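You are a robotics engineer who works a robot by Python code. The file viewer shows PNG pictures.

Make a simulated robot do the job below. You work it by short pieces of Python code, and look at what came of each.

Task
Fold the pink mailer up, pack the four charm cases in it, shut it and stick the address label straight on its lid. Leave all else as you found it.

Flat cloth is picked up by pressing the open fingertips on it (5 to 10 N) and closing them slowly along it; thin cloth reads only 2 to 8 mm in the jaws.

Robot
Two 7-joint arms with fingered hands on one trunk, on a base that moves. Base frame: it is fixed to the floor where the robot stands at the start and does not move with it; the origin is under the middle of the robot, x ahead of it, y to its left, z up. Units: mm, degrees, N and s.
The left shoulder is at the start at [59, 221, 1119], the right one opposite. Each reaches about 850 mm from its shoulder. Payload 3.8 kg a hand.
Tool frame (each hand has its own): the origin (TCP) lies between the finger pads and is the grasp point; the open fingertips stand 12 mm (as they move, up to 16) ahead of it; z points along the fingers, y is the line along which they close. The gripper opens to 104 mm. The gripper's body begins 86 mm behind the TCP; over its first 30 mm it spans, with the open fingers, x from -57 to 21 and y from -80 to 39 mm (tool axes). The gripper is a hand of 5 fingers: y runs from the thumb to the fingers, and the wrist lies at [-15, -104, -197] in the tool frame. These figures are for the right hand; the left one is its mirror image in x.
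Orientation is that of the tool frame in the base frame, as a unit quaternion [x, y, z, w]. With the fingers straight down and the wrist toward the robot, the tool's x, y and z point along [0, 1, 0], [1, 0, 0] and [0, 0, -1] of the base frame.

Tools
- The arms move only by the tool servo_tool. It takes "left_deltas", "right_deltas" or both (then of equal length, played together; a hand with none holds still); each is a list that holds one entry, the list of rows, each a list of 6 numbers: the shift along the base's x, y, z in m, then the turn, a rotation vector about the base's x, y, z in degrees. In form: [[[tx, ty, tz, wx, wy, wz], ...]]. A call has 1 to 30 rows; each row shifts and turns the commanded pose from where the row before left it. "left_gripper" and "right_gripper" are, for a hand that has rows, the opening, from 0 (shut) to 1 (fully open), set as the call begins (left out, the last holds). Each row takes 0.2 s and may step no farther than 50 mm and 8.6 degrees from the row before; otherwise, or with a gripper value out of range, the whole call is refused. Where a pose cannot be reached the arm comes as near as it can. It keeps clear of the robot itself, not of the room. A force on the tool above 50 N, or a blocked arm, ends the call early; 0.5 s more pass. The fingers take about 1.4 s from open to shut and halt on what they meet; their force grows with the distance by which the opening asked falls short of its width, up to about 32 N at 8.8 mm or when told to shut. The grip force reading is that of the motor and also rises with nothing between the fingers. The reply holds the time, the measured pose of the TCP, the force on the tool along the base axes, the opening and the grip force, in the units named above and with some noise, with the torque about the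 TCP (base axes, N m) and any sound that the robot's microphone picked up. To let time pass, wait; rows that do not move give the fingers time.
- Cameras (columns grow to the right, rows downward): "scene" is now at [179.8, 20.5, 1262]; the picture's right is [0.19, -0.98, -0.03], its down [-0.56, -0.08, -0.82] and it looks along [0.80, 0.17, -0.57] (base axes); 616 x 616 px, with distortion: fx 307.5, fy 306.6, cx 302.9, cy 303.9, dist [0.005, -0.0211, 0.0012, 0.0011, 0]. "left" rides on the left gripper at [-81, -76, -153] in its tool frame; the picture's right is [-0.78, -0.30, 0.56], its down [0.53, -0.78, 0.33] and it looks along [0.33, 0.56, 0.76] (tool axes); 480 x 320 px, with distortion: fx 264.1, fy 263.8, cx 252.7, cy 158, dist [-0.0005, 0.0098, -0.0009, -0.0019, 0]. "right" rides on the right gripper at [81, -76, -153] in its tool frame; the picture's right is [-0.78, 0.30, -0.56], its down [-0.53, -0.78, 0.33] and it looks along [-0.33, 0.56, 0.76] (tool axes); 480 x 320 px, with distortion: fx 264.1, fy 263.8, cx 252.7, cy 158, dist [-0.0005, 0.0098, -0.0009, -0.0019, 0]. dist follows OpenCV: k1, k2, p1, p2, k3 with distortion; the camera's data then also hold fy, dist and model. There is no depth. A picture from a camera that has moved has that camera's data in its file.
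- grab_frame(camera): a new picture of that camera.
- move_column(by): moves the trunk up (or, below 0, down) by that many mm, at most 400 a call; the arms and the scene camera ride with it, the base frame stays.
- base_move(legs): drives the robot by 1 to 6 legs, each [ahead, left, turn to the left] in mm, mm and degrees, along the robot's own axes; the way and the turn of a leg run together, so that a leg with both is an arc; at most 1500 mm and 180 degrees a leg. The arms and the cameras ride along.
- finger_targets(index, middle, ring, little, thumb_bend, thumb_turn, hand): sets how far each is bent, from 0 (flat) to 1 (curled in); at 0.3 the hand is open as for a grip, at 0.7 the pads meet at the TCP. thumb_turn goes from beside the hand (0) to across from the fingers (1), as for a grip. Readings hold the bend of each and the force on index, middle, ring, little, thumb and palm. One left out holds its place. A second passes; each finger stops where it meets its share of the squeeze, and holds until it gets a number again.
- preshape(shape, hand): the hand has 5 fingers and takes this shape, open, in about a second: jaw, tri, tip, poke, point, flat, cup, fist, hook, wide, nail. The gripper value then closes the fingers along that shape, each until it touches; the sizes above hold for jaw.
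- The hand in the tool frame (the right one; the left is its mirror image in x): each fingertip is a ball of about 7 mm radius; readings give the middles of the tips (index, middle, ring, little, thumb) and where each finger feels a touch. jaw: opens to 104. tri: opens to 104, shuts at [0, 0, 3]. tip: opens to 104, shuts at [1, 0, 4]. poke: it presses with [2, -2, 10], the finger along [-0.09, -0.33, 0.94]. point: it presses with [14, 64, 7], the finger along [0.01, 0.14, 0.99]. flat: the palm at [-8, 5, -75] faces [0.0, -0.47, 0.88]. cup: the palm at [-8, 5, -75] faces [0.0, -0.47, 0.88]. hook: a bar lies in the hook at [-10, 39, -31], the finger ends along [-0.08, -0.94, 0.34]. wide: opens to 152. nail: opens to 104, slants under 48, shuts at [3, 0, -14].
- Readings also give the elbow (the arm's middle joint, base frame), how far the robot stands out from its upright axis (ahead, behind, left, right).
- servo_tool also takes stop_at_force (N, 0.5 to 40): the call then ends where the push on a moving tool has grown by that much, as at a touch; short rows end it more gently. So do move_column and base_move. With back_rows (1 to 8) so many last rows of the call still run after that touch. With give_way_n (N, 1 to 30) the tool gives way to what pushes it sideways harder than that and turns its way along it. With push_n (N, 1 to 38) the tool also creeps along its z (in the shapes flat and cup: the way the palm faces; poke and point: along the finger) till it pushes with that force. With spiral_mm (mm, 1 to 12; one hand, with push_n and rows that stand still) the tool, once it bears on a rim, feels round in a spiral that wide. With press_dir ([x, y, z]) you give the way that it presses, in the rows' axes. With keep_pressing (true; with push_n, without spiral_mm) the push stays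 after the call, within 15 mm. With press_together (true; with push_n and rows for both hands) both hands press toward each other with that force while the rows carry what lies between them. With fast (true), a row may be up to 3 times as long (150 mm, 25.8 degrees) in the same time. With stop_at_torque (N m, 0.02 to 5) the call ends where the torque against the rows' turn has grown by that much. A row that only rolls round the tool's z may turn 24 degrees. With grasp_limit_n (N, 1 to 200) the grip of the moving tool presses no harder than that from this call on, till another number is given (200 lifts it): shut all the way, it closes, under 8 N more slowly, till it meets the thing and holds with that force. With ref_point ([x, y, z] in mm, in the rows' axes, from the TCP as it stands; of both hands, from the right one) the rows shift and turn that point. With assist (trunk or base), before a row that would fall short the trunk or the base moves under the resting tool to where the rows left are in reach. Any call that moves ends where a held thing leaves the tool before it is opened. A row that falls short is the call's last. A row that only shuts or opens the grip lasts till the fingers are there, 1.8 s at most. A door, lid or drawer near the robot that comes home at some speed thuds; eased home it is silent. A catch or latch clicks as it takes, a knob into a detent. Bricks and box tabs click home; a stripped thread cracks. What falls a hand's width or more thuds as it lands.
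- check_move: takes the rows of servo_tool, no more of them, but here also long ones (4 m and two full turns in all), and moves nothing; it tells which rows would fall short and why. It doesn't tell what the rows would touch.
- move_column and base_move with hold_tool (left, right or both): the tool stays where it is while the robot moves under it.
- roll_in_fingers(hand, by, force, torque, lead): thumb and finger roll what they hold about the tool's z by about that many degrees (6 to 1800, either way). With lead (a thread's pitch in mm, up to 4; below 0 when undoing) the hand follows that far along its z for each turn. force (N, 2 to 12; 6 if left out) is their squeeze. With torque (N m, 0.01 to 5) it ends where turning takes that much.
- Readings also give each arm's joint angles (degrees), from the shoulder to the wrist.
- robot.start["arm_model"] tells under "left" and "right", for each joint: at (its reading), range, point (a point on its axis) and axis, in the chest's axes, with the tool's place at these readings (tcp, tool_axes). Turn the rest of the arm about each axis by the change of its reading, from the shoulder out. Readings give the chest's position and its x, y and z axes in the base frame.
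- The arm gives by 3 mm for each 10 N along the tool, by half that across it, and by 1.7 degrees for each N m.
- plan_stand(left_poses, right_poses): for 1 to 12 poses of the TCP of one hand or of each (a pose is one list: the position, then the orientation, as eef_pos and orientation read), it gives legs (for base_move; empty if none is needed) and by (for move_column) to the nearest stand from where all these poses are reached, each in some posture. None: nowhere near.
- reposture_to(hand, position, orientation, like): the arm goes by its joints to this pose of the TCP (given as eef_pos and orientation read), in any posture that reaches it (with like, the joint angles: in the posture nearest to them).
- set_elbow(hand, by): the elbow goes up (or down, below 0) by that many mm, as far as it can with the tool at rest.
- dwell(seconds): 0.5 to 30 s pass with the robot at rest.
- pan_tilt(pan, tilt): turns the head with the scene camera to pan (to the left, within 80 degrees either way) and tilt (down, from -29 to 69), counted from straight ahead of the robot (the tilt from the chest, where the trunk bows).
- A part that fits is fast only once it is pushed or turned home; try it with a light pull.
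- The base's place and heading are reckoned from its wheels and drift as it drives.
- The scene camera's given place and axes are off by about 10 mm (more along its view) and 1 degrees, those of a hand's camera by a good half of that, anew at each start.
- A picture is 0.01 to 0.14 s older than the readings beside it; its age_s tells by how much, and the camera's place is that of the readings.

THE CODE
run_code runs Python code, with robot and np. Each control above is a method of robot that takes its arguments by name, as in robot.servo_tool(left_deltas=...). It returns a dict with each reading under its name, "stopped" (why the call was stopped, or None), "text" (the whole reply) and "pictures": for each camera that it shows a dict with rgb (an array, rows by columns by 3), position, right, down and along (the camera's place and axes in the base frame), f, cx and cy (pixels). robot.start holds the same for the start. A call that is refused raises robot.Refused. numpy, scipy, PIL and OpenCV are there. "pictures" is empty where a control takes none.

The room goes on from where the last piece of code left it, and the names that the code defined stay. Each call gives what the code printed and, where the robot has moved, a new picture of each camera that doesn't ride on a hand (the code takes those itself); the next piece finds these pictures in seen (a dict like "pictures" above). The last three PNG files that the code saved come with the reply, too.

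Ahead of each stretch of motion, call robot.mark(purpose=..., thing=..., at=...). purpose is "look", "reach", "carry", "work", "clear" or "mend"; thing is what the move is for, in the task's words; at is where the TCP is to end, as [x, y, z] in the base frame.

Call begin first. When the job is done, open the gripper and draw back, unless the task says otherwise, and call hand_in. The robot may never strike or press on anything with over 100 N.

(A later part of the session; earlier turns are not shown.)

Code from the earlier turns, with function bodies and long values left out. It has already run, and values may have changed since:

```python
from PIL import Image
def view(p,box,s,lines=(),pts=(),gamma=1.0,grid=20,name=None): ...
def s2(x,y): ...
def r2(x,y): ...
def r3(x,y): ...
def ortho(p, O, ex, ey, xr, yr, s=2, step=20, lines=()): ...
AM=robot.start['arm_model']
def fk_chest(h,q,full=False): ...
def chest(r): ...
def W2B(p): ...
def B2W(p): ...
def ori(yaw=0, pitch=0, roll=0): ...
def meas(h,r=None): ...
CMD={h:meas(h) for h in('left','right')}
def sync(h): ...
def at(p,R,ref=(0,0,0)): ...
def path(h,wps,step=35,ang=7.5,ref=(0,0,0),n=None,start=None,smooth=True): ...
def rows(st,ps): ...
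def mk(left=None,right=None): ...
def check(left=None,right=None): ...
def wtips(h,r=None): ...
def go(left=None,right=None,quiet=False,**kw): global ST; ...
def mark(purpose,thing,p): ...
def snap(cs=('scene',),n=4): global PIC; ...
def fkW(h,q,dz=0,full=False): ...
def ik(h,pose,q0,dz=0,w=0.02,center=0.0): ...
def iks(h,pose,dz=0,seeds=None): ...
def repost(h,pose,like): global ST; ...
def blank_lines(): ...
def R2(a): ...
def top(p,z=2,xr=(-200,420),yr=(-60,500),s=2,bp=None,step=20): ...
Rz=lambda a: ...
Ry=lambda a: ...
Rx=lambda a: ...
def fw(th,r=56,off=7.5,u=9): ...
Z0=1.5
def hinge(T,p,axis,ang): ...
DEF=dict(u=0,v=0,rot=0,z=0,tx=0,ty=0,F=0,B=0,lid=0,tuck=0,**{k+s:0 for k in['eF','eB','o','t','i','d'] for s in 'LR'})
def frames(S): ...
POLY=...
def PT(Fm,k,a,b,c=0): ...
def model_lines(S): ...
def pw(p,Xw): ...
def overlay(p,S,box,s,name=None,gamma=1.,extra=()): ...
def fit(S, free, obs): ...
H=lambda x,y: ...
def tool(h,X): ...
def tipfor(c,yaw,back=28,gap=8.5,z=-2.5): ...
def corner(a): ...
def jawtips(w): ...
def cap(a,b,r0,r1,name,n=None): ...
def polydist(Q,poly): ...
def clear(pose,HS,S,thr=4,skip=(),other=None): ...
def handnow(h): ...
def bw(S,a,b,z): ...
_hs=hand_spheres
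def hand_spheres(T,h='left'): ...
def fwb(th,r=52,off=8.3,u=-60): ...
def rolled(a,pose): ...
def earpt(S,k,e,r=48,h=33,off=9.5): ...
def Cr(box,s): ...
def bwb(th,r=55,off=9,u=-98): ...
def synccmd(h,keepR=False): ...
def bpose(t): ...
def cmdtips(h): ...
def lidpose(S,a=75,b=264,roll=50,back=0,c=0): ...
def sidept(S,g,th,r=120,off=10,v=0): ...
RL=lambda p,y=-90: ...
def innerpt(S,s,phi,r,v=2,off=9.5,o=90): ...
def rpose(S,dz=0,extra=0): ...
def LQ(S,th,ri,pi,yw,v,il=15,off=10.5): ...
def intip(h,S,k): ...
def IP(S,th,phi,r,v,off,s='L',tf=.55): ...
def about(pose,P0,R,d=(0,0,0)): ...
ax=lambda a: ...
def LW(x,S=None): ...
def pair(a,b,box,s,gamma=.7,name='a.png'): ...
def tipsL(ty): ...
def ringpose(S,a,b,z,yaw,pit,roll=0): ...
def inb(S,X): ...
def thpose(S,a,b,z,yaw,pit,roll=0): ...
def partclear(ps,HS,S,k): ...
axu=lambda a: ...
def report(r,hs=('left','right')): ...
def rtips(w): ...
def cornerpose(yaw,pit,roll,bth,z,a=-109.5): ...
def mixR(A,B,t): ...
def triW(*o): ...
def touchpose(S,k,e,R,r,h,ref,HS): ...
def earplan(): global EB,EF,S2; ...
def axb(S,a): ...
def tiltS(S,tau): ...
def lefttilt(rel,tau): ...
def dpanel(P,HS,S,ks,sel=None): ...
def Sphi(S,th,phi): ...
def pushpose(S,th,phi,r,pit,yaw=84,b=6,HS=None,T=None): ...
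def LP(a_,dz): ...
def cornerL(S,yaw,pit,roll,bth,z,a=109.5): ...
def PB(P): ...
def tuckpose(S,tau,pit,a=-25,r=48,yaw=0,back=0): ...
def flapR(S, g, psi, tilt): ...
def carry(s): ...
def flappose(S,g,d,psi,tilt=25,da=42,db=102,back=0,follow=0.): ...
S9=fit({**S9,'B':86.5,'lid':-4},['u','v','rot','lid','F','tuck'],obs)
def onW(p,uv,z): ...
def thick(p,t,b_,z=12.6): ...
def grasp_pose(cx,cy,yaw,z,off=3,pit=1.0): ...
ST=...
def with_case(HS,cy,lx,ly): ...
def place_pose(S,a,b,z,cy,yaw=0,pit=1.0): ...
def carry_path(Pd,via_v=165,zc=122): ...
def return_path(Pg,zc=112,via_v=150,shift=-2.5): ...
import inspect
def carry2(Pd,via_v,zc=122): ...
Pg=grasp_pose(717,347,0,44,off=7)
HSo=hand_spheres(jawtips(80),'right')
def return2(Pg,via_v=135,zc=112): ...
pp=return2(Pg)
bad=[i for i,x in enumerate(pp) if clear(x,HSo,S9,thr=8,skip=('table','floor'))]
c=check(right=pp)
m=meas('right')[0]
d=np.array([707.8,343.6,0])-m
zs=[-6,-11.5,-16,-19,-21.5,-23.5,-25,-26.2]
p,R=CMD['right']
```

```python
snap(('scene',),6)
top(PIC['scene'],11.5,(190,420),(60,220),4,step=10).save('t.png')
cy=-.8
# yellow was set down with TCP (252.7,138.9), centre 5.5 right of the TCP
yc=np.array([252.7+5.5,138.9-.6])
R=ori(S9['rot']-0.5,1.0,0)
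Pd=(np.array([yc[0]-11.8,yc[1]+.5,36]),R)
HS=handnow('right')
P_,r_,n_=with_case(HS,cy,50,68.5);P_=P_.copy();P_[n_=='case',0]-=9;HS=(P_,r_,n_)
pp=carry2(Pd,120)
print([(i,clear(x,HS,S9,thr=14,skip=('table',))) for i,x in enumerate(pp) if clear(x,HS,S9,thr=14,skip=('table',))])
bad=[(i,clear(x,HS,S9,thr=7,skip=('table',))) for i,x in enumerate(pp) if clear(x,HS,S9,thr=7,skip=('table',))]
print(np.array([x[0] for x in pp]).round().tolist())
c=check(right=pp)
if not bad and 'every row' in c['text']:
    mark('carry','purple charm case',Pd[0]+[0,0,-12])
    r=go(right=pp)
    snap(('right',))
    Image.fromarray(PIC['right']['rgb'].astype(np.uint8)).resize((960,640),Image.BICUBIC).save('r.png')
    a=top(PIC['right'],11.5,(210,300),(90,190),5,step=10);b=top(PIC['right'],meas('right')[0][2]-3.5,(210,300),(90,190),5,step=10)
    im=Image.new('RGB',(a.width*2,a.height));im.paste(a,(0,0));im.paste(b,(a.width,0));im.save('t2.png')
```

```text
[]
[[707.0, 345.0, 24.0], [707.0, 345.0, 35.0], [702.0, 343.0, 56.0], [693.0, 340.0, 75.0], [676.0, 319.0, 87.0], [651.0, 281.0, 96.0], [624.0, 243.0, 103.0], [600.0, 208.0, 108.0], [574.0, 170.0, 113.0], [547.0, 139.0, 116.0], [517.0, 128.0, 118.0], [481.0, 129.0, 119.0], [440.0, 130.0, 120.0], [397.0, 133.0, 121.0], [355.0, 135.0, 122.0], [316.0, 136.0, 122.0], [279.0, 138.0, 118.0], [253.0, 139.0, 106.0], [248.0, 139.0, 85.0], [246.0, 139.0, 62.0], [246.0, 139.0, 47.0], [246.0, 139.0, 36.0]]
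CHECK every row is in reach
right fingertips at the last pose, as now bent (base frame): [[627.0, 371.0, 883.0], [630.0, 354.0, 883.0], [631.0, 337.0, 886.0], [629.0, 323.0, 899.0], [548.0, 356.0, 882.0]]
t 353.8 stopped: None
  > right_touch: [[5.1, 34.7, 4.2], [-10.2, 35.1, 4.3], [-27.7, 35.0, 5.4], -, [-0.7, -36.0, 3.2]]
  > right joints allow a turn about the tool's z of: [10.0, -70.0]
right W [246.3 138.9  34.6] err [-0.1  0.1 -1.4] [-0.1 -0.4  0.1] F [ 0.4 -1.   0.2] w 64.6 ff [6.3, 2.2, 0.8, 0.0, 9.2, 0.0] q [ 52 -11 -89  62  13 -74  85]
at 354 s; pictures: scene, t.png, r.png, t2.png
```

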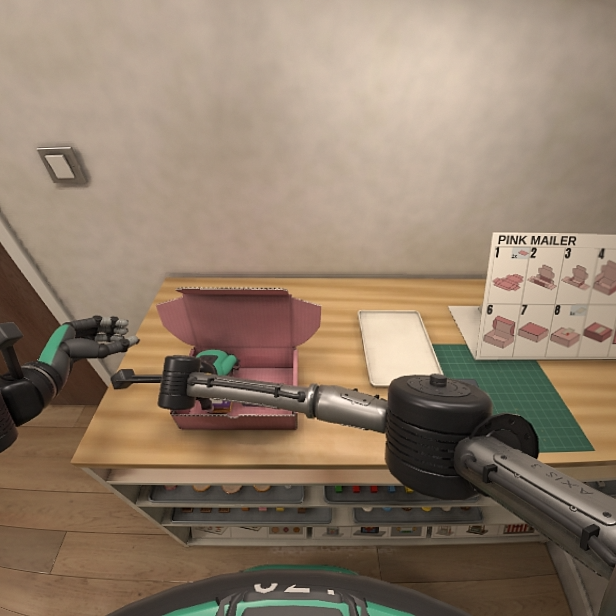

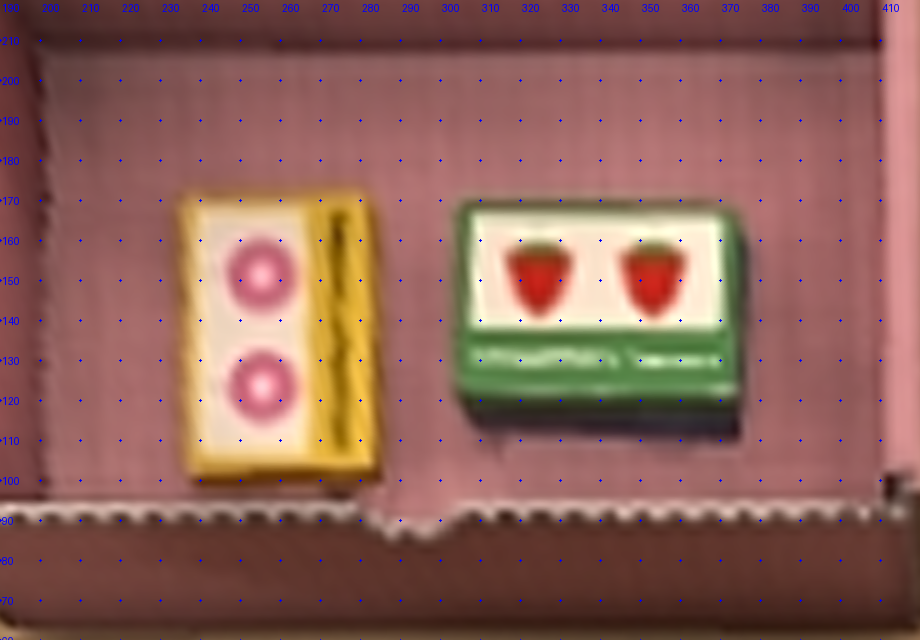

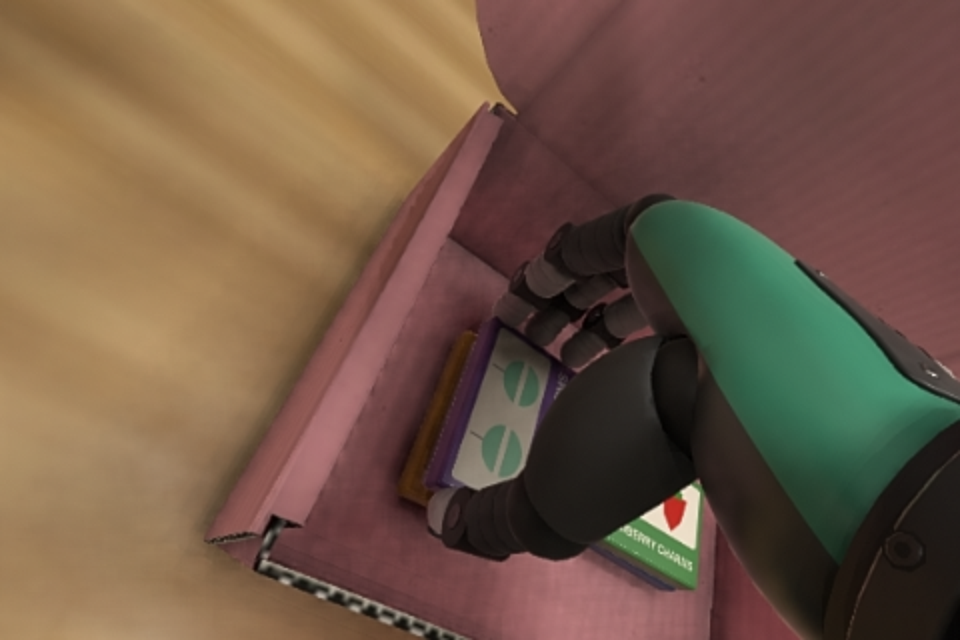

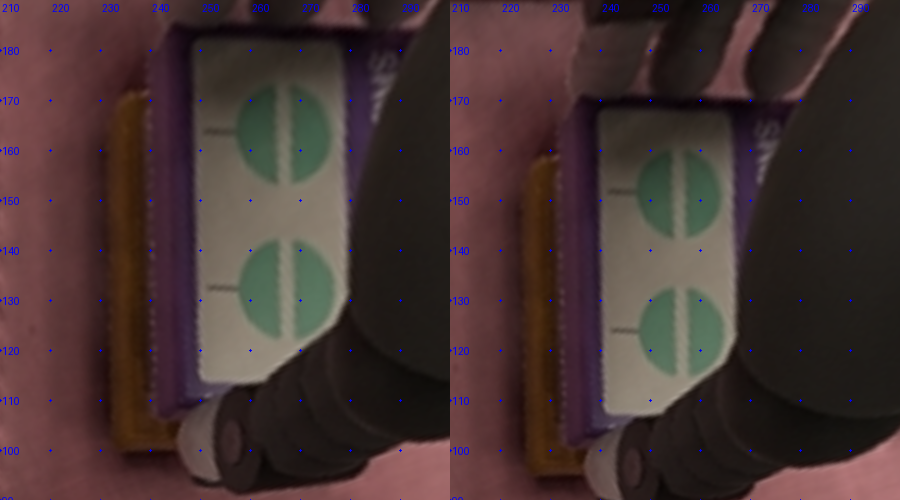

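```python
p,R=CMD['right']
r=go(right=[(p+[0,.5,-4],R),(p+[0,.8,-7],R),(p+[0,.8,-9.5],R),(p+[0,.8,-11.5],R),(p+[0,.8,-13.5],R),(p+[0,.8,-15.5],R)],stop_at_force=2.5)
synccmd('right',True);print(CMD['right'][0])
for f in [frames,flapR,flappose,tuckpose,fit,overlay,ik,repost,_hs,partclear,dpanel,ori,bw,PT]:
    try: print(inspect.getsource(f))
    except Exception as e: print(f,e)
print(S9);print(POLY)
```

```text
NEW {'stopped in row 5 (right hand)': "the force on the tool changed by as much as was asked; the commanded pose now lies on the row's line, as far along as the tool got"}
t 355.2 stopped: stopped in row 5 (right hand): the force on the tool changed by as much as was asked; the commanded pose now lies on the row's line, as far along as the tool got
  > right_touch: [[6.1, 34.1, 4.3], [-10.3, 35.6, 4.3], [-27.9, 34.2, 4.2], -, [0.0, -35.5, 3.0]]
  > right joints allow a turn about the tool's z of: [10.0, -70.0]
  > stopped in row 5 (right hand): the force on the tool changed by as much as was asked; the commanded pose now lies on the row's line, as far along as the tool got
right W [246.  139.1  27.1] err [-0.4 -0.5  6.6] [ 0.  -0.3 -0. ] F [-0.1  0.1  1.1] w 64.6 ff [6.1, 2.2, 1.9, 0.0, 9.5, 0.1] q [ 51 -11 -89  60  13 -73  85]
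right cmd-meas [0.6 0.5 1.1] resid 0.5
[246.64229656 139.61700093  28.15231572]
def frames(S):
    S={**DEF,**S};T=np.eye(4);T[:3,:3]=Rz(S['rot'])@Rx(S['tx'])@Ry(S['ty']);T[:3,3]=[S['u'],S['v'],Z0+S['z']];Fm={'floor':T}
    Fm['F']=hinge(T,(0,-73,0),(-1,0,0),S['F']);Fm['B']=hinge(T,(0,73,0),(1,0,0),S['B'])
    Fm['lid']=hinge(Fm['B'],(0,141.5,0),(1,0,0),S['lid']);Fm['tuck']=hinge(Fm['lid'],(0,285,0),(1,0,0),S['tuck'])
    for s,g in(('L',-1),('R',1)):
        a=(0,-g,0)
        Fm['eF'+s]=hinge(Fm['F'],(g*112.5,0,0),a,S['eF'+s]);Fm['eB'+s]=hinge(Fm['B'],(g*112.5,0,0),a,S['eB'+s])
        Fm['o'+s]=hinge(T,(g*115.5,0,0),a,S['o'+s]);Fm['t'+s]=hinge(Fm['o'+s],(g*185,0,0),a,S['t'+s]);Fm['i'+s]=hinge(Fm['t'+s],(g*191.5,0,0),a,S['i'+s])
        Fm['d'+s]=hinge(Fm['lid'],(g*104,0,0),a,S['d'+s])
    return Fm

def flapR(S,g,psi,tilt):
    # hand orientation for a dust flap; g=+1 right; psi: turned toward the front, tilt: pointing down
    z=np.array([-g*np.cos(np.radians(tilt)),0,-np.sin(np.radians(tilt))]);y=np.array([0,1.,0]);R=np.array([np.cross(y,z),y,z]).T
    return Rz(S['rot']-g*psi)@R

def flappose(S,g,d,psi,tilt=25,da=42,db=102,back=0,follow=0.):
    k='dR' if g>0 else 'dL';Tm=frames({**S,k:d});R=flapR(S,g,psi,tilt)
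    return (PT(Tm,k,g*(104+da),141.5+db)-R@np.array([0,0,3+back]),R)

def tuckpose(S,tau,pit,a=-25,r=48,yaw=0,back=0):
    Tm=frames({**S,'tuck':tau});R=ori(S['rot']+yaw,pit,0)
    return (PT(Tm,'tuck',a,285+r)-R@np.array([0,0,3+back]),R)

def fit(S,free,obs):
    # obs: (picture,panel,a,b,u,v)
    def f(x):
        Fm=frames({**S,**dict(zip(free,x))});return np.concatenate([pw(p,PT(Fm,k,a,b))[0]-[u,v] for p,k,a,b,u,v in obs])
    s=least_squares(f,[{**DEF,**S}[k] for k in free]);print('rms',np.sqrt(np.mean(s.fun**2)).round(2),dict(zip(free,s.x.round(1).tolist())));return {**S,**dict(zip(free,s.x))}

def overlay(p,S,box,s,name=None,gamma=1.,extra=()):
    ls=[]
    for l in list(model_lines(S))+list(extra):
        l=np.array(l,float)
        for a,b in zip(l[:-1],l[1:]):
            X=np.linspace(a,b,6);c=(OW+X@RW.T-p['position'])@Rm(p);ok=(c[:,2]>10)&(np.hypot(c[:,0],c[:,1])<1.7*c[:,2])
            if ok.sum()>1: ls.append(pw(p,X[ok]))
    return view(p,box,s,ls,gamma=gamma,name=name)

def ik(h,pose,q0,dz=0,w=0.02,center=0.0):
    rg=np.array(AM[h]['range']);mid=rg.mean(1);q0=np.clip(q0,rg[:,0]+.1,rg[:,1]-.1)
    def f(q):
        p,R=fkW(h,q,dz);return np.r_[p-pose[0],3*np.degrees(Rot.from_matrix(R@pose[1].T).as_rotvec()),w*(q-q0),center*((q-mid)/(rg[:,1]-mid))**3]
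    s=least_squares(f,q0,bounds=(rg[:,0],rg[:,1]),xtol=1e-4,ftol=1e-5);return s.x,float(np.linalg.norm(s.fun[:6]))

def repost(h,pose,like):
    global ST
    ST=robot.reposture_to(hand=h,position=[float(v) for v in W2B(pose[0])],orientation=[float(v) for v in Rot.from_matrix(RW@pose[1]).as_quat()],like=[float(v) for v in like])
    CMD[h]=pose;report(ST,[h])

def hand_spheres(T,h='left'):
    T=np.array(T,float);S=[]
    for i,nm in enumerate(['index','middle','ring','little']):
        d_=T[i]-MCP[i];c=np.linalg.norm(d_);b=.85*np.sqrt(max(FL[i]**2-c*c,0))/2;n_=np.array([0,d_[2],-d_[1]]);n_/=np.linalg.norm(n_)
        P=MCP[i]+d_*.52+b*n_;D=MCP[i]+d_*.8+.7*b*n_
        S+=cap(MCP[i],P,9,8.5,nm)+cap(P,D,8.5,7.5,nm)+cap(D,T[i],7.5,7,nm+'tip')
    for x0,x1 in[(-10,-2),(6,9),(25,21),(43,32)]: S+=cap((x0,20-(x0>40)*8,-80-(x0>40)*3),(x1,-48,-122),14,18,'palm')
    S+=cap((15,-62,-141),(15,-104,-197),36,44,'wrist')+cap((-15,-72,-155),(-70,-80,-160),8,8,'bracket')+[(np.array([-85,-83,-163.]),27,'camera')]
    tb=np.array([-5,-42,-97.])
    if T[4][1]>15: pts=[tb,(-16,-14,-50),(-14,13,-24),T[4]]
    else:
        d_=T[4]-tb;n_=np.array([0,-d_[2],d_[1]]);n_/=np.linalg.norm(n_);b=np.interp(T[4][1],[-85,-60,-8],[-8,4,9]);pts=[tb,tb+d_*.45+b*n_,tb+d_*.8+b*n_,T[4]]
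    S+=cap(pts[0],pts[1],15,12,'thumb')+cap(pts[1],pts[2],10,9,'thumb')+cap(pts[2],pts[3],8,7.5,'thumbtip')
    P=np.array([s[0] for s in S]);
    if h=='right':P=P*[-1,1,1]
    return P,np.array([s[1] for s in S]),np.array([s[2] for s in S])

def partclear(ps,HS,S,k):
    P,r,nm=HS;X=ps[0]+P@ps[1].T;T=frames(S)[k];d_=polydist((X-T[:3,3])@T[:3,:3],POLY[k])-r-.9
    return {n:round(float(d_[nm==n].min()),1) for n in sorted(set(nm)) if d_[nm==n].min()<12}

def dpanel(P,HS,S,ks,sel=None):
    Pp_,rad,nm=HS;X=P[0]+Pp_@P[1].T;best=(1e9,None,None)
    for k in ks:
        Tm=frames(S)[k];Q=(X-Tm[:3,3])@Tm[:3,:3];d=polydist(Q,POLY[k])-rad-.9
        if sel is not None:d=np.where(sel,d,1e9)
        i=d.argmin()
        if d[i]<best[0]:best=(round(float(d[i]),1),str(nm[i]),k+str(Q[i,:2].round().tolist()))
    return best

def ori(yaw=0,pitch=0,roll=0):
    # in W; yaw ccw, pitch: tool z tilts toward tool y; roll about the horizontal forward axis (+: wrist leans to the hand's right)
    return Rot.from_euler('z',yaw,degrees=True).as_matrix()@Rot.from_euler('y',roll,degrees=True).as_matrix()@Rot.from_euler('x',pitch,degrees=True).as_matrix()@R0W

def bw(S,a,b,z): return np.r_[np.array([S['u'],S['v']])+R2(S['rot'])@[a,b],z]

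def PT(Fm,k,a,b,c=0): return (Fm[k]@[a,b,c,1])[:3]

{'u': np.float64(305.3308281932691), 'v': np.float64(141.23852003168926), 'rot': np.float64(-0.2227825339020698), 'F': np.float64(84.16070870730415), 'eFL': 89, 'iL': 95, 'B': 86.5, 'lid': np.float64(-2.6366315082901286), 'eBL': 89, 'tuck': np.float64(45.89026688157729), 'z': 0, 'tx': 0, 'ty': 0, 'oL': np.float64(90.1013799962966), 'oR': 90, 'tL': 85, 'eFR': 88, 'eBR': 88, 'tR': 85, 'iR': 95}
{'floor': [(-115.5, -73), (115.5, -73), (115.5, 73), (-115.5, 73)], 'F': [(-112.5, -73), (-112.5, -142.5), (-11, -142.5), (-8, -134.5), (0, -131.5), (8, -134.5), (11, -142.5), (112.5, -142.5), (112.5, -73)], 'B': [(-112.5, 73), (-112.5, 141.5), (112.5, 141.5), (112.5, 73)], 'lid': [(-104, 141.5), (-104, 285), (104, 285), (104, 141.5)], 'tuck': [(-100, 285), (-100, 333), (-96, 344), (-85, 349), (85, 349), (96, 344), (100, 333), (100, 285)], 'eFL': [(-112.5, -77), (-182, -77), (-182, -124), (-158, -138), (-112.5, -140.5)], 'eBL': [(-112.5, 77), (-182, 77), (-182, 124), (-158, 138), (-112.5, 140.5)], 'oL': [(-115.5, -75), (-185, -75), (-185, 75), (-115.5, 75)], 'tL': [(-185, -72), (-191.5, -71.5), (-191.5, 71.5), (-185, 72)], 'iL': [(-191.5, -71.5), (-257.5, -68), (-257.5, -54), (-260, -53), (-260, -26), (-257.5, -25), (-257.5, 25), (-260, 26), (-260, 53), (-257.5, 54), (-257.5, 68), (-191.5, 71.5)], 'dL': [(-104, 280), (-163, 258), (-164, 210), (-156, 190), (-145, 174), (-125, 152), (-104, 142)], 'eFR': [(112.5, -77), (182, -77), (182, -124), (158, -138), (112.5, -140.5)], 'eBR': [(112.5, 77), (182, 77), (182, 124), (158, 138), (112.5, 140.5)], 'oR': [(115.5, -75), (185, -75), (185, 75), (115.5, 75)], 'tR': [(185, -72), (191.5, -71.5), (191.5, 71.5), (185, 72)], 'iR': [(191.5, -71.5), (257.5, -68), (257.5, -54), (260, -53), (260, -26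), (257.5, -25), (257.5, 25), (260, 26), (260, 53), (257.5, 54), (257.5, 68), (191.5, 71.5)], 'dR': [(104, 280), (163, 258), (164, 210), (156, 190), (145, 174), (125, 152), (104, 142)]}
at 355 s; pictures: scene
```

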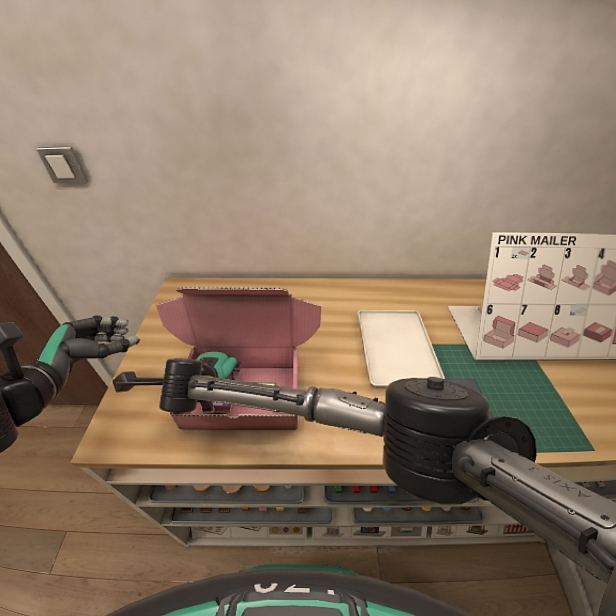

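```python
HL=hand_spheres(jawtips(2),'left');HR=hand_spheres(jawtips(2),'right')
def pairclear(PL,HL,PR,HR):
    A=PL[0]+HL[0]@PL[1].T;B=PR[0]+HR[0]@PR[1].T
    D=np.linalg.norm(A[:,None]-B,axis=2)-HL[1][:,None]-HR[1];i,j=np.unravel_index(D.argmin(),D.shape)
    return round(float(D[i,j]),1),str(HL[2][i]),str(HR[2][j])
for d,psi,lid in [(0,12,-4),(30,32,0),(60,52,5),(98,78,12),(98,78,40),(92,60,12),(92,60,40),(92,50,40)]:
    S={**S9,'lid':lid,'dL':d,'dR':d}
    PL=flappose(S,-1,d,psi);PR=flappose(S,1,d,psi)
    print(d,psi,lid,pairclear(PL,HL,PR,HR),'wrist',(PR[0]+PR[1]@[-15,-104,-197]).round(),PR[0].round(),clear(PR,HR,S,thr=6))
print(AM['left']['range'],AM['right']['range'])
print({k:np.round(v,1) for k,v in DEF.items()},Z0)
```

```text
0 12 -4 (273.3, 'thumbtip', 'thumbtip') wrist [613.  90. 242.] [454. 231. 172.] {'dR': ('indextip', -0.1)}
30 32 0 (256.2, 'thumbtip', 'thumbtip') wrist [549.  15. 244.] [448. 202. 174.] {'dR': ('indextip', -0.1)}
60 52 5 (212.8, 'thumb', 'thumb') wrist [463. -33. 242.] [432. 177. 172.] {'dR': ('indextip', -0.4)}
98 78 12 (-17.1, 'wrist', 'wrist') wrist [340. -43. 236.] [404. 159. 166.] {'dR': ('indextip', -1.7)}
98 78 40 (-17.1, 'wrist', 'wrist') wrist [340. -81. 198.] [404. 121. 128.] {'dR': ('indextip', -1.8)}
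92 60 12 (124.5, 'wrist', 'wrist') wrist [411. -53. 235.] [409. 159. 166.] {'dR': ('indextip', -3.0)}
92 60 40 (124.5, 'wrist', 'wrist') wrist [411. -91. 198.] [409. 121. 128.] {'dR': ('indextip', -3.0)}
92 50 40 (169.7, 'thumb', 'thumb') wrist [448. -87. 198.] [410. 122. 128.] {'dR': ('indextip', -4.3)}
[[-66.0, 170.0], [-23.0, 147.0], [-147.0, 147.0], [2.0, 144.0], [-164.0, 164.0], [-115.0, 115.0], [-172.0, 172.0]] [[-66.0, 170.0], [-23.0, 147.0], [-147.0, 147.0], [2.0, 144.0], [-164.0, 164.0], [-115.0, 115.0], [-172.0, 172.0]]
{'u': np.int64(0), 'v': np.int64(0), 'rot': np.int64(0), 'z': np.int64(0), 'tx': np.int64(0), 'ty': np.int64(0), 'F': np.int64(0), 'B': np.int64(0), 'lid': np.int64(0), 'tuck': np.int64(0), 'eFL': np.int64(0), 'eFR': np.int64(0), 'eBL': np.int64(0), 'eBR': np.int64(0), 'oL': np.int64(0), 'oR': np.int64(0), 'tL': np.int64(0), 'tR': np.int64(0), 'iL': np.int64(0), 'iR': np.int64(0), 'dL': np.int64(0), 'dR': np.int64(0)} 1.5
at 355 s; pictures: none, as the robot has not moved
```

```python
qL=np.array(ST['left_joint angles']);qR=np.array(ST['right_joint angles'])
def elbowW(h,q):
    return None
sched=[(0,12,-3,25),(30,32,0,25),(60,52,3,25),(97,67,8,25),(97,67,40,12)]
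for h,g,q in(('left',-1,qL),('right',1,np.array([40,40,-40,80,0,-40,-60.]))):
    for d,psi,lid,tl in sched:
        S={**S9,'lid':lid,'dL':d,'dR':d};P=flappose(S,g,d,psi,tilt=tl)
        q,e=ik(h,P,q,center=1.0);print(h,d,psi,lid,q.round(),round(e,1),clear(P,HL if g<0 else HR,S,thr=10,skip=('dL','dR')))
for d,psi,lid,tl in sched:
    S={**S9,'lid':lid,'dL':d,'dR':d};print(pairclear(flappose(S,-1,d,psi,tilt=tl),HL,flappose(S,1,d,psi,tilt=tl),HR))
```

```text
left 0 12 -3 [ 18.  62. -35.  86. -40.  25. 170.] 0.0 {}
left 30 32 0 [ -1.  69. -27. 108. -22. -10. 159.] 0.0 {}
left 60 52 3 [-13.  55. -19. 121. -24. -39. 150.] 0.0 {}
left 97 67 8 [-13.  35. -22. 124. -37. -57. 144.] 0.0 {}
left 97 67 40 [-29.  20. -14. 117. -74. -35. 172.] 0.1 {'eFL': ('littletip', 9.6), 'oL': ('littletip', 9.2), 'tL': ('littletip', 9.2), 'iL': ('littletip', 9.9)}
right 0 12 -3 [  5.   1.  -6.  99.  45. -46.  29.] 0.0 {}
right 30 32 0 [ -9. -12. -10. 112.   8. -36.  52.] 0.0 {}
right 60 52 3 [-17. -18. -22. 112. -49. -33. 101.] 0.0 {}
right 97 67 8 [ -9. -13. -38. 103. -74. -58. 136.] 0.0 {}
right 97 67 40 [ -9.   0. -47.  96. -87. -62. 169.] 0.0 {'eFR': ('littletip', 9.5), 'oR': ('littletip', 9.2), 'tR': ('littletip', 9.2), 'iR': ('littletip', 9.9)}
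(273.3, 'thumbtip', 'thumbtip')
(256.2, 'thumbtip', 'thumbtip')
(212.8, 'thumb', 'thumb')
(64.9, 'wrist', 'wrist')
(73.6, 'wrist', 'wrist')
at 355 s; pictures: none, as the robot has not moved
```

```python
def flapsched(S0,g,sched,**kw):
    return [flappose({**S0,'lid':lid},g,d,psi,tilt=tl,**kw) for d,psi,lid,tl in sched]
for t0,t1 in((25,25),(25,15),(35,20),(15,15)):
    sched=[(0,12,-3,t0),(15,22,-1,t0),(30,32,0,t0),(45,42,1,t0),(60,52,3,t0),(80,60,5,t0),(97,67,8,t0),(97,67,24,(t0+t1)/2),(97,67,40,t1)]
    Lp=[flappose(S9,-1,0,12,tilt=t0,back=40)]+flapsched(S9,-1,sched)
    print(t0,t1);check(left=Lp)
p,R=CMD['right']
pre=flappose(S9,1,0,12,tilt=25,back=45)
Rp=[(p+[0,0,90],R),(np.array([420,135,150.]),mixR(R,pre[1],.3)),(np.array([500,160,180.]),mixR(R,pre[1],.8)),pre]
sched=[(0,12,-3,25),(15,22,-1,25),(30,32,0,25),(45,42,1,25),(60,52,3,25),(80,60,5,25),(97,67,8,25),(97,67,24,20),(97,67,40,15)]
check(right=Rp+flapsched(S9,1,sched));print(pre[0])
```

```text
25 25
CHECK left hand would fall short: row 8, 9 (row 8: the arm would meet the other arm; short by 10.0 mm and 5.0 degrees; another posture of the arm reaches the last pose; with assist the robot looks for a place from which the rows are in reach)
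left fingertips at the last pose, as now bent (base frame): [[579.0, 420.0, 982.0], [572.0, 422.0, 967.0], [562.0, 425.0, 954.0], [546.0, 431.0, 945.0], [563.0, 375.0, 977.0]]
25 15
CHECK left hand would fall short: row 8, 9 (row 8: the arm would meet the other arm; short by 10.0 mm and 5.0 degrees; another posture of the arm reaches the last pose; with assist the robot looks for a place from which the rows are in reach)
left fingertips at the last pose, as now bent (base frame): [[578.0, 420.0, 983.0], [574.0, 421.0, 966.0], [566.0, 424.0, 952.0], [552.0, 429.0, 941.0], [563.0, 375.0, 977.0]]
35 20
CHECK left hand would fall short: row 8, 9, 10 (row 8: the arm would meet the other arm; short by 11.0 mm and 5.0 degrees; another posture of the arm reaches the last pose; with assist the robot looks for a place from which the rows are in reach)
left fingertips at the last pose, as now bent (base frame): [[579.0, 419.0, 983.0], [573.0, 421.0, 967.0], [564.0, 425.0, 953.0], [549.0, 430.0, 943.0], [563.0, 375.0, 977.0]]
15 15
CHECK left hand would fall short: row 8 (row 8: the arm would meet the other arm; short by 6.0 mm and 3.0 degrees; another posture of the arm reaches the last pose; with assist the robot looks for a place from which the rows are in reach)
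left fingertips at the last pose, as now bent (base frame): [[578.0, 420.0, 983.0], [574.0, 421.0, 966.0], [566.0, 424.0, 952.0], [552.0, 429.0, 941.0], [563.0, 375.0, 977.0]]
CHECK every row is in reach
right fingertips at the last pose, as now bent (base frame): [[617.0, 170.0, 983.0], [613.0, 167.0, 967.0], [606.0, 164.0, 951.0], [590.0, 159.0, 941.0], [574.0, 238.0, 977.0]]
[494.18886959 219.54564549 191.57343006]
at 355 s; pictures: scene
```

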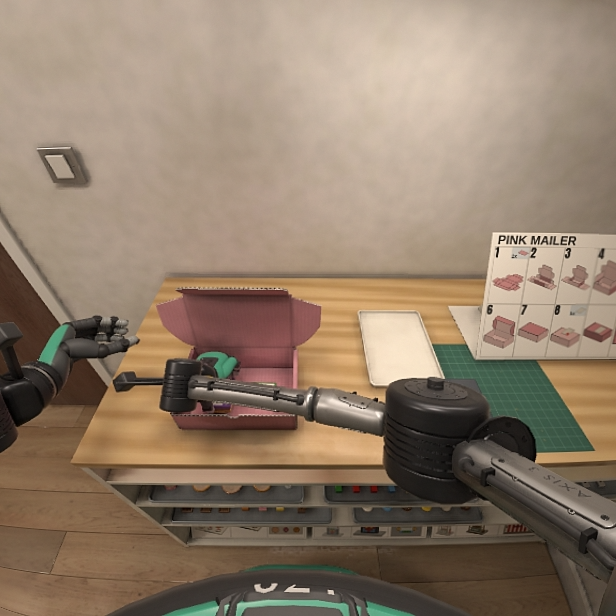

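```python
for psiE,t0,t1 in((67,25,15),(62,25,15),(67,25,25)):
    sched=[(0,12,-3,t0),(15,22,-1,t0),(30,32,0,t0),(45,42,1,t0),(60,50,3,t0),(80,58,5,t0),(97,psiE,8,t0),(97,psiE,24,(t0+t1)/2),(97,psiE,40,t1)]
    Lp=[CMD['left']]*3+[flappose(S9,-1,0,12,tilt=t0,back=40)]+flapsched(S9,-1,sched)
    print(psiE,t0,t1);check(left=Lp,right=Rp+flapsched(S9,1,sched))
```

```text
67 25 15
CHECK every row is in reach
left fingertips at the last pose, as now bent (base frame): [[578.0, 420.0, 983.0], [574.0, 421.0, 966.0], [567.0, 424.0, 952.0], [552.0, 429.0, 941.0], [563.0, 375.0, 977.0]]
right fingertips at the last pose, as now bent (base frame): [[616.0, 170.0, 983.0], [613.0, 167.0, 967.0], [606.0, 164.0, 951.0], [590.0, 159.0, 941.0], [574.0, 238.0, 977.0]]
62 25 15
CHECK every row is in reach
left fingertips at the last pose, as now bent (base frame): [[580.0, 419.0, 983.0], [576.0, 420.0, 966.0], [569.0, 424.0, 952.0], [555.0, 431.0, 941.0], [561.0, 376.0, 977.0]]
right fingertips at the last pose, as now bent (base frame): [[619.0, 172.0, 983.0], [616.0, 169.0, 967.0], [609.0, 165.0, 951.0], [593.0, 159.0, 941.0], [571.0, 236.0, 977.0]]
67 25 25
CHECK every row is in reach
left fingertips at the last pose, as now bent (base frame): [[579.0, 420.0, 982.0], [572.0, 422.0, 967.0], [562.0, 425.0, 954.0], [546.0, 431.0, 945.0], [563.0, 375.0, 977.0]]
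right fingertips at the last pose, as now bent (base frame): [[617.0, 171.0, 982.0], [612.0, 166.0, 968.0], [602.0, 162.0, 953.0], [584.0, 156.0, 946.0], [574.0, 238.0, 977.0]]
at 355 s; pictures: scene
```

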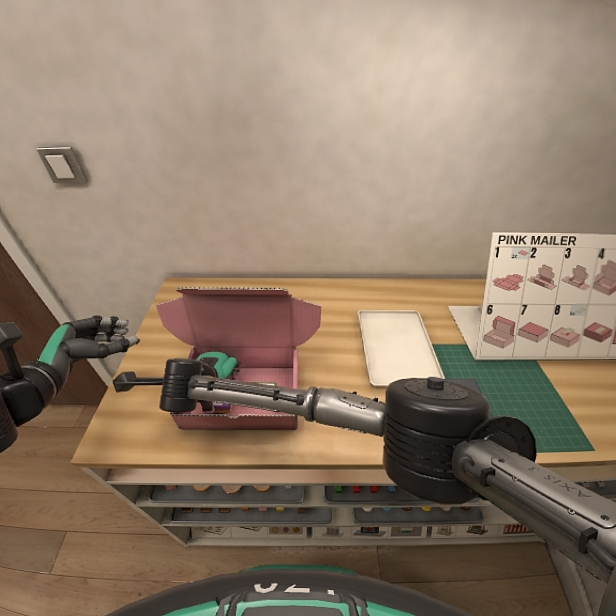

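```python
p,R=CMD['right']
preR=flappose(S9,1,0,12,tilt=25,back=48);preL=flappose(S9,-1,0,12,tilt=25,back=48)
st=(p+[0,-.5,2],R)
A=[(p+[0,-.5,.5],R),st]+path('right',[(p+[1,-1,34],R),(p+[10,-3,76],R),(np.array([330,130,122.]),mixR(R,preR[1],.08))],step=[18,26,36],start=st)
Bp=path('right',[(np.array([430,134,150.]),mixR(R,preR[1],.45)),(np.array([503,165,182.]),mixR(R,preR[1],.85)),(preR[0]+[6,-12,1],mixR(R,preR[1],.98)),preR],step=[40,40,30,14],start=A[-1])
H78=hand_spheres(jawtips(78),'right');H32=hand_spheres(jawtips(32),'right');HL32=hand_spheres(jawtips(32),'left')
pl,Rl=CMD['left']
Lp=path('left',[(preL[0]+[-8,-25,1],mixR(Rl,preL[1],.75)),preL],n=len(Bp))
print(len(A),len(Bp))
for i,x in enumerate(A): 
    c=clear(x,H78,S9,thr=12,skip=('table','floor'),other=(CMD['left'],HL32))
    if c:print('A',i,c)
for i,x in enumerate(Bp):
    c=clear(x,H78,S9,thr=12,other=(Lp[i],HL32));c2=clear(x,H32,S9,thr=12);c3=clear(Lp[i],HL32,S9,thr=12)
    if c or c2 or c3:print('B',i,c,c2,c3)
check(left=[CMD['left']]*len(A)+Lp,right=A+Bp)
```

```text
8 10
A 0 {'B': ('middle', 11.4), 'lid': ('middle', 12.0)}
A 1 {'B': ('middle', 11.5), 'lid': ('middle', 11.8)}
CHECK every row is in reach
left fingertips at the last pose, as now bent (base frame): [[676.0, 504.0, 1047.0], [674.0, 510.0, 1031.0], [672.0, 521.0, 1019.0], [667.0, 537.0, 1010.0], [631.0, 491.0, 1042.0]]
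right fingertips at the last pose, as now bent (base frame): [[740.0, 126.0, 1047.0], [741.0, 119.0, 1032.0], [739.0, 108.0, 1018.0], [733.0, 91.0, 1010.0], [660.0, 129.0, 1042.0]]
at 355 s; pictures: scene
```

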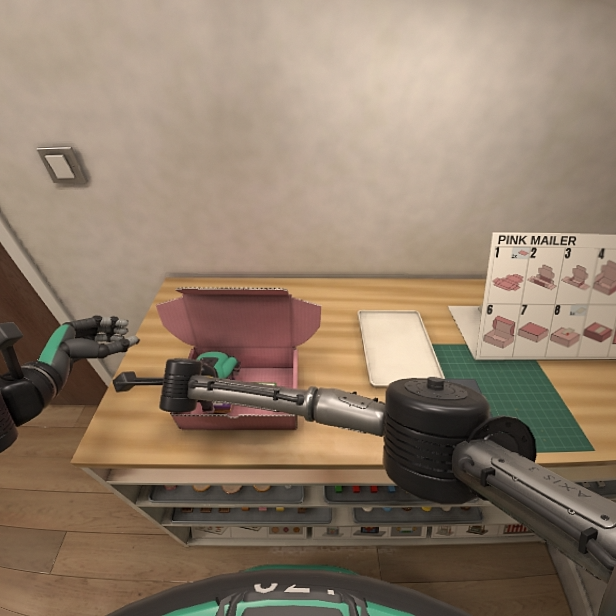

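```python
mark('reach','dust flaps of the pink mailer',preR[0])
r=go(left=[CMD['left']]*len(A)+Lp,right=A+Bp,right_gripper=78/152)
snap(('scene','left','right'),6)
overlay(PIC['scene'],S9,(130,260,350,450),4,name='s.png')
a=overlay(PIC['left'],S9,(0,0,480,320),2);b=overlay(PIC['right'],S9,(0,0,480,320),2)
a.save('l.png');b.save('r.png')
```

```text
t 360.6 stopped: None
  > left joints allow a turn about the tool's z of: [70.0, 0.0]
  > right joints allow a turn about the tool's z of: [170.0, -360.0]
left W [114.7 220.4 193. ] err [ 0.2 -0.1  0.2] [-0.3  0.2 -0.1] F [-0.3  0.  -0.1] w 32.5 ff [0.0, 0.0, 0.0, 0.0, 0.0, 0.1] q [ 19  70 -38  85 -26  28 162]
right W [496.1 220.7 192.8] err [-0.8  1.7 -0. ] [-0.   0.1 -0.1] F [0.  0.  0.5] w 78.4 ff [0.1, 0.0, 0.0, 0.0, 0.1, 0.1] q [ 38  54 -63 104  20 -12 113]
at 361 s; pictures: scene, s.png, l.png, r.png
```

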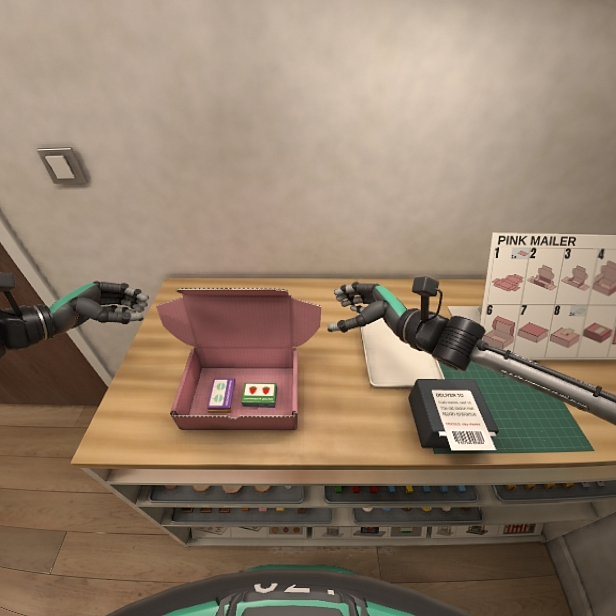

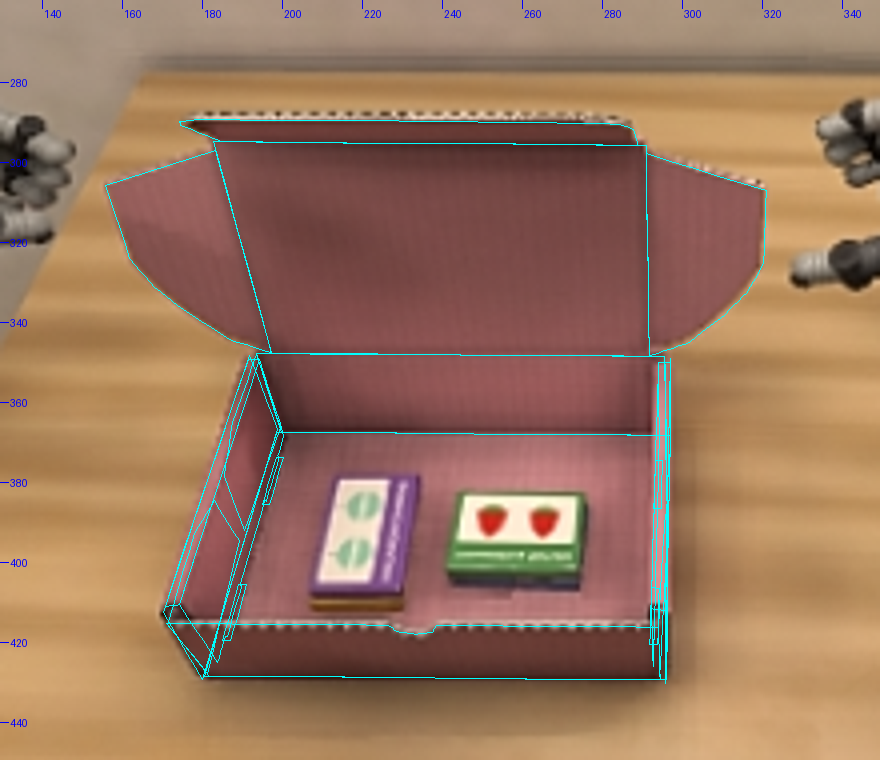

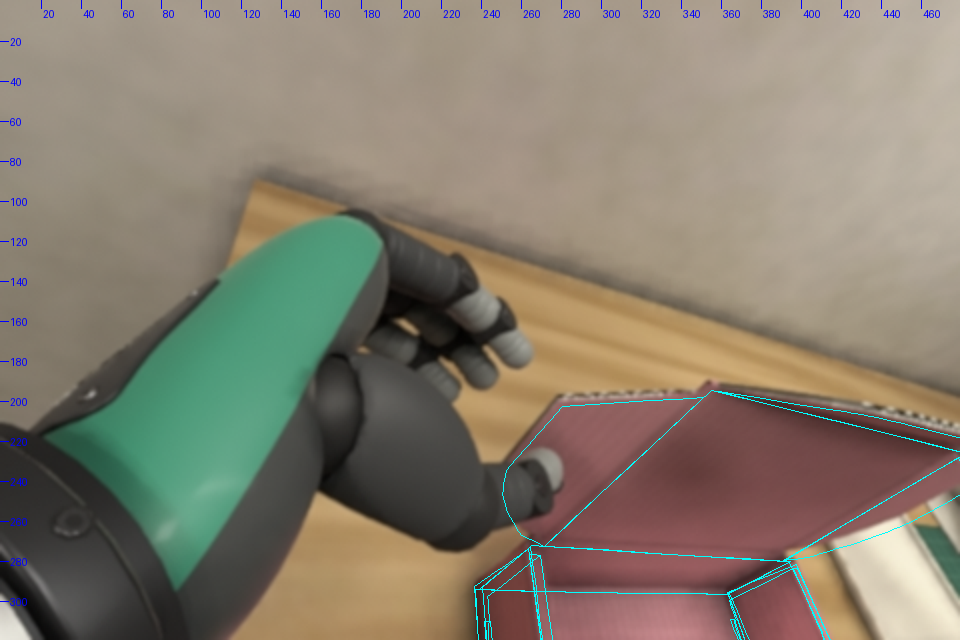

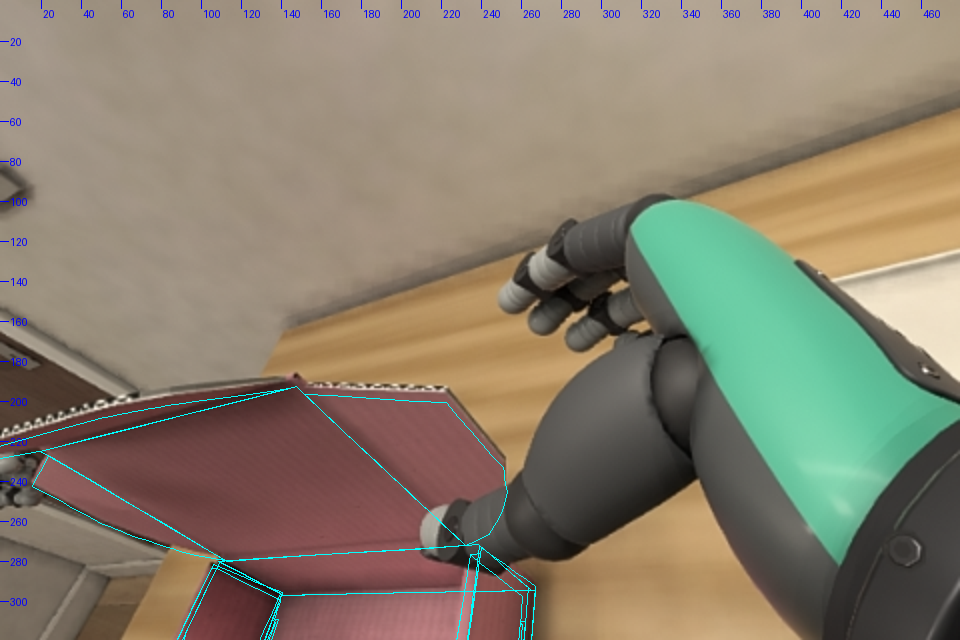

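```python
a=view(PIC['left'],(240,175,380,290),6,grid=10);b=view(PIC['right'],(130,175,270,290),6,grid=10)
a.save('l.png');b.save('r.png')
view(PIC['scene'],(148,278,330,358),6,grid=10,name='s.png')
Fm=frames(S9)
for k,a_,b_ in(('dL',-163,258),('dL',-104,280),('dR',163,258),('dR',104,280),('lid',-104,141.5),('lid',104,141.5)):
    X=PT(Fm,k,a_,b_);print(k,a_,b_,X.round(1),[pw(PIC[c],X)[0].round(1) for c in('scene','left','right')])
```

```text
dL -163 258 [142.7 231.5 185.7] [array([156. , 305.8]), array([280.8, 202.5]), array([ 16. , 242.5])]
dL -104 280 [201.7 233.6 207.6] [array([183.4, 297. ]), array([351.5, 198.2]), array([ 23.9, 227.4])]
dR 163 258 [468.7 230.2 185.7] [array([321. , 307.2]), array([486.6, 243.2]), array([222.6, 201. ])]
dR 104 280 [409.7 232.8 207.6] [array([291.1, 297.9]), array([478.6, 228.4]), array([151.7, 196.6])]
lid -104 141.5 [201.6 218.8  69.9] [array([197.4, 347.9]), array([271.6, 272.7]), array([112.5, 280.1])]
lid 104 141.5 [409.6 218.   69.9] [array([291.9, 348.6]), array([391.1, 280.1]), array([232.5, 272.4])]
at 361 s; pictures: l.png, r.png, s.png
```

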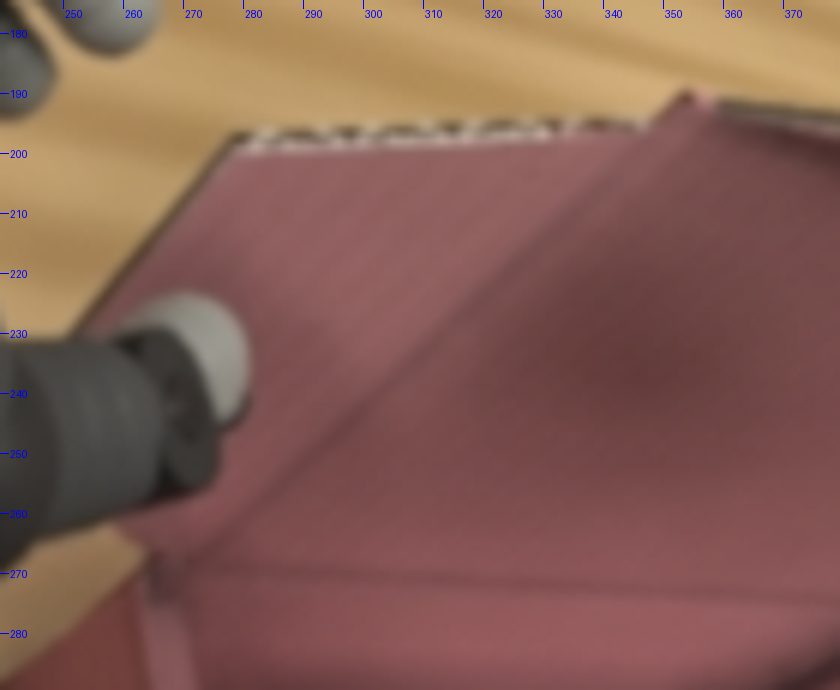

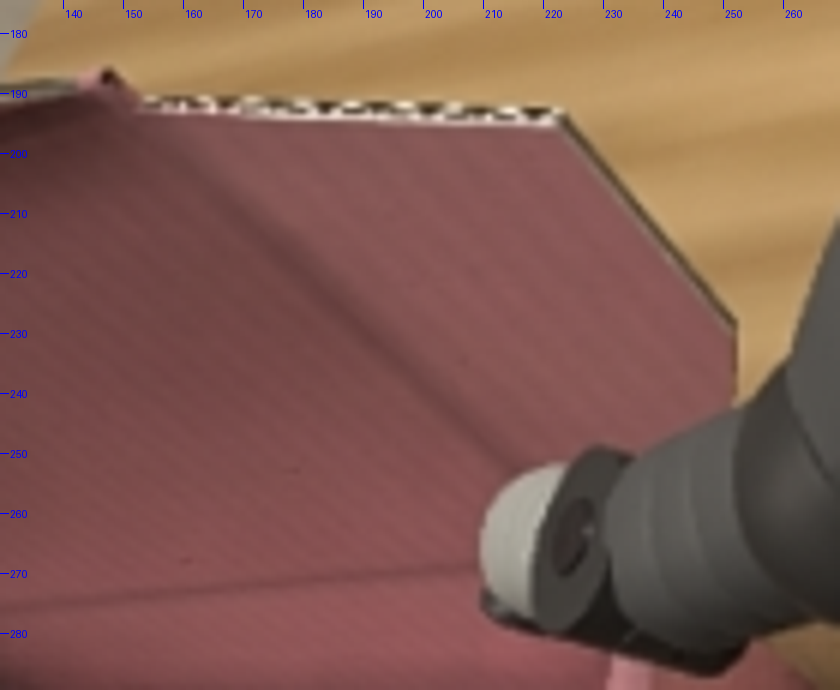

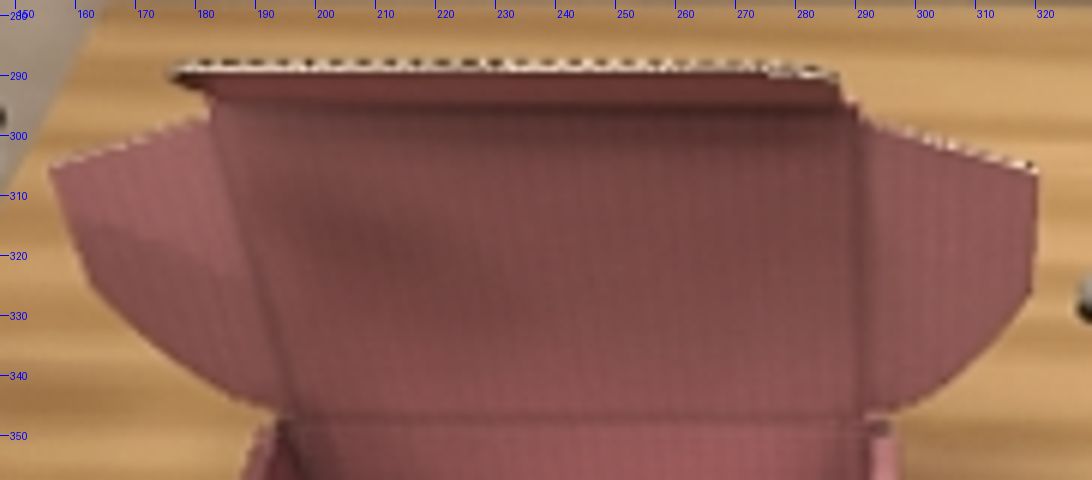

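```python
s,l,rr=PIC['scene'],PIC['left'],PIC['right']
print('L corner',triW((s,155.8,305.3),(l,278.7,198.3)))
print('R corner',triW((s,320.5,305.8),(rr,222.8,194.3)))
print('R low corner',triW((s,319.3,326),(rr,252,229.5)))
print('lid L',triW((s,181.7,294.3),(l,354,190.5)))
print('lid R',triW((s,290.5,295.3),(rr,147.8,187.3)))
obs=[(s,'dL',-163,258,155.8,305.3),(l,'dL',-163,258,278.7,198.3),(s,'dR',163,258,320.5,305.8),(rr,'dR',163,258,222.8,194.3),(rr,'dR',164,210,252,229.5),(s,'dR',164,210,319.3,326),
 (s,'lid',-104,285,181.7,294.3),(l,'lid',-104,285,354,190.5),(s,'lid',104,285,290.5,295.3),(rr,'lid',104,285,147.8,187.3)]
S10=fit(S9,['lid','dL','dR'],obs);S10b=fit(S9,['u','v','z','rot','lid','dL','dR'],obs)
for g in(-1,1):print(flappose(S9,g,0,12)[0].round(1),flappose(S10b,g,S10b['dR' if g>0 else 'dL'],12)[0].round(1))
```

```text
L corner (array([141.2, 234.6, 185.2]), [0.9, 0.9])
R corner (array([467.7, 236.1, 185.3]), [1.0, 1.0])
R low corner (array([467.3, 231.1, 131.8]), [1.4, 1.4])
lid L (array([199.5, 236. , 213.7]), [0.9, 0.9])
lid R (array([408.5, 237.4, 212.7]), [1.7, 1.7])
rms 1.11 {'lid': -4.3, 'dL': -0.8, 'dR': -2.3}
rms 0.84 {'u': 305.1, 'v': 136.9, 'z': 1.4, 'rot': 0.3, 'lid': -6.0, 'dL': -2.5, 'dR': -2.5}
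[157.  229.3 172.6] [156.1 231.5 172.9]
[454.3 228.2 172.6] [453.3 232.8 172.9]
at 361 s; pictures: none, as the robot has not moved
```

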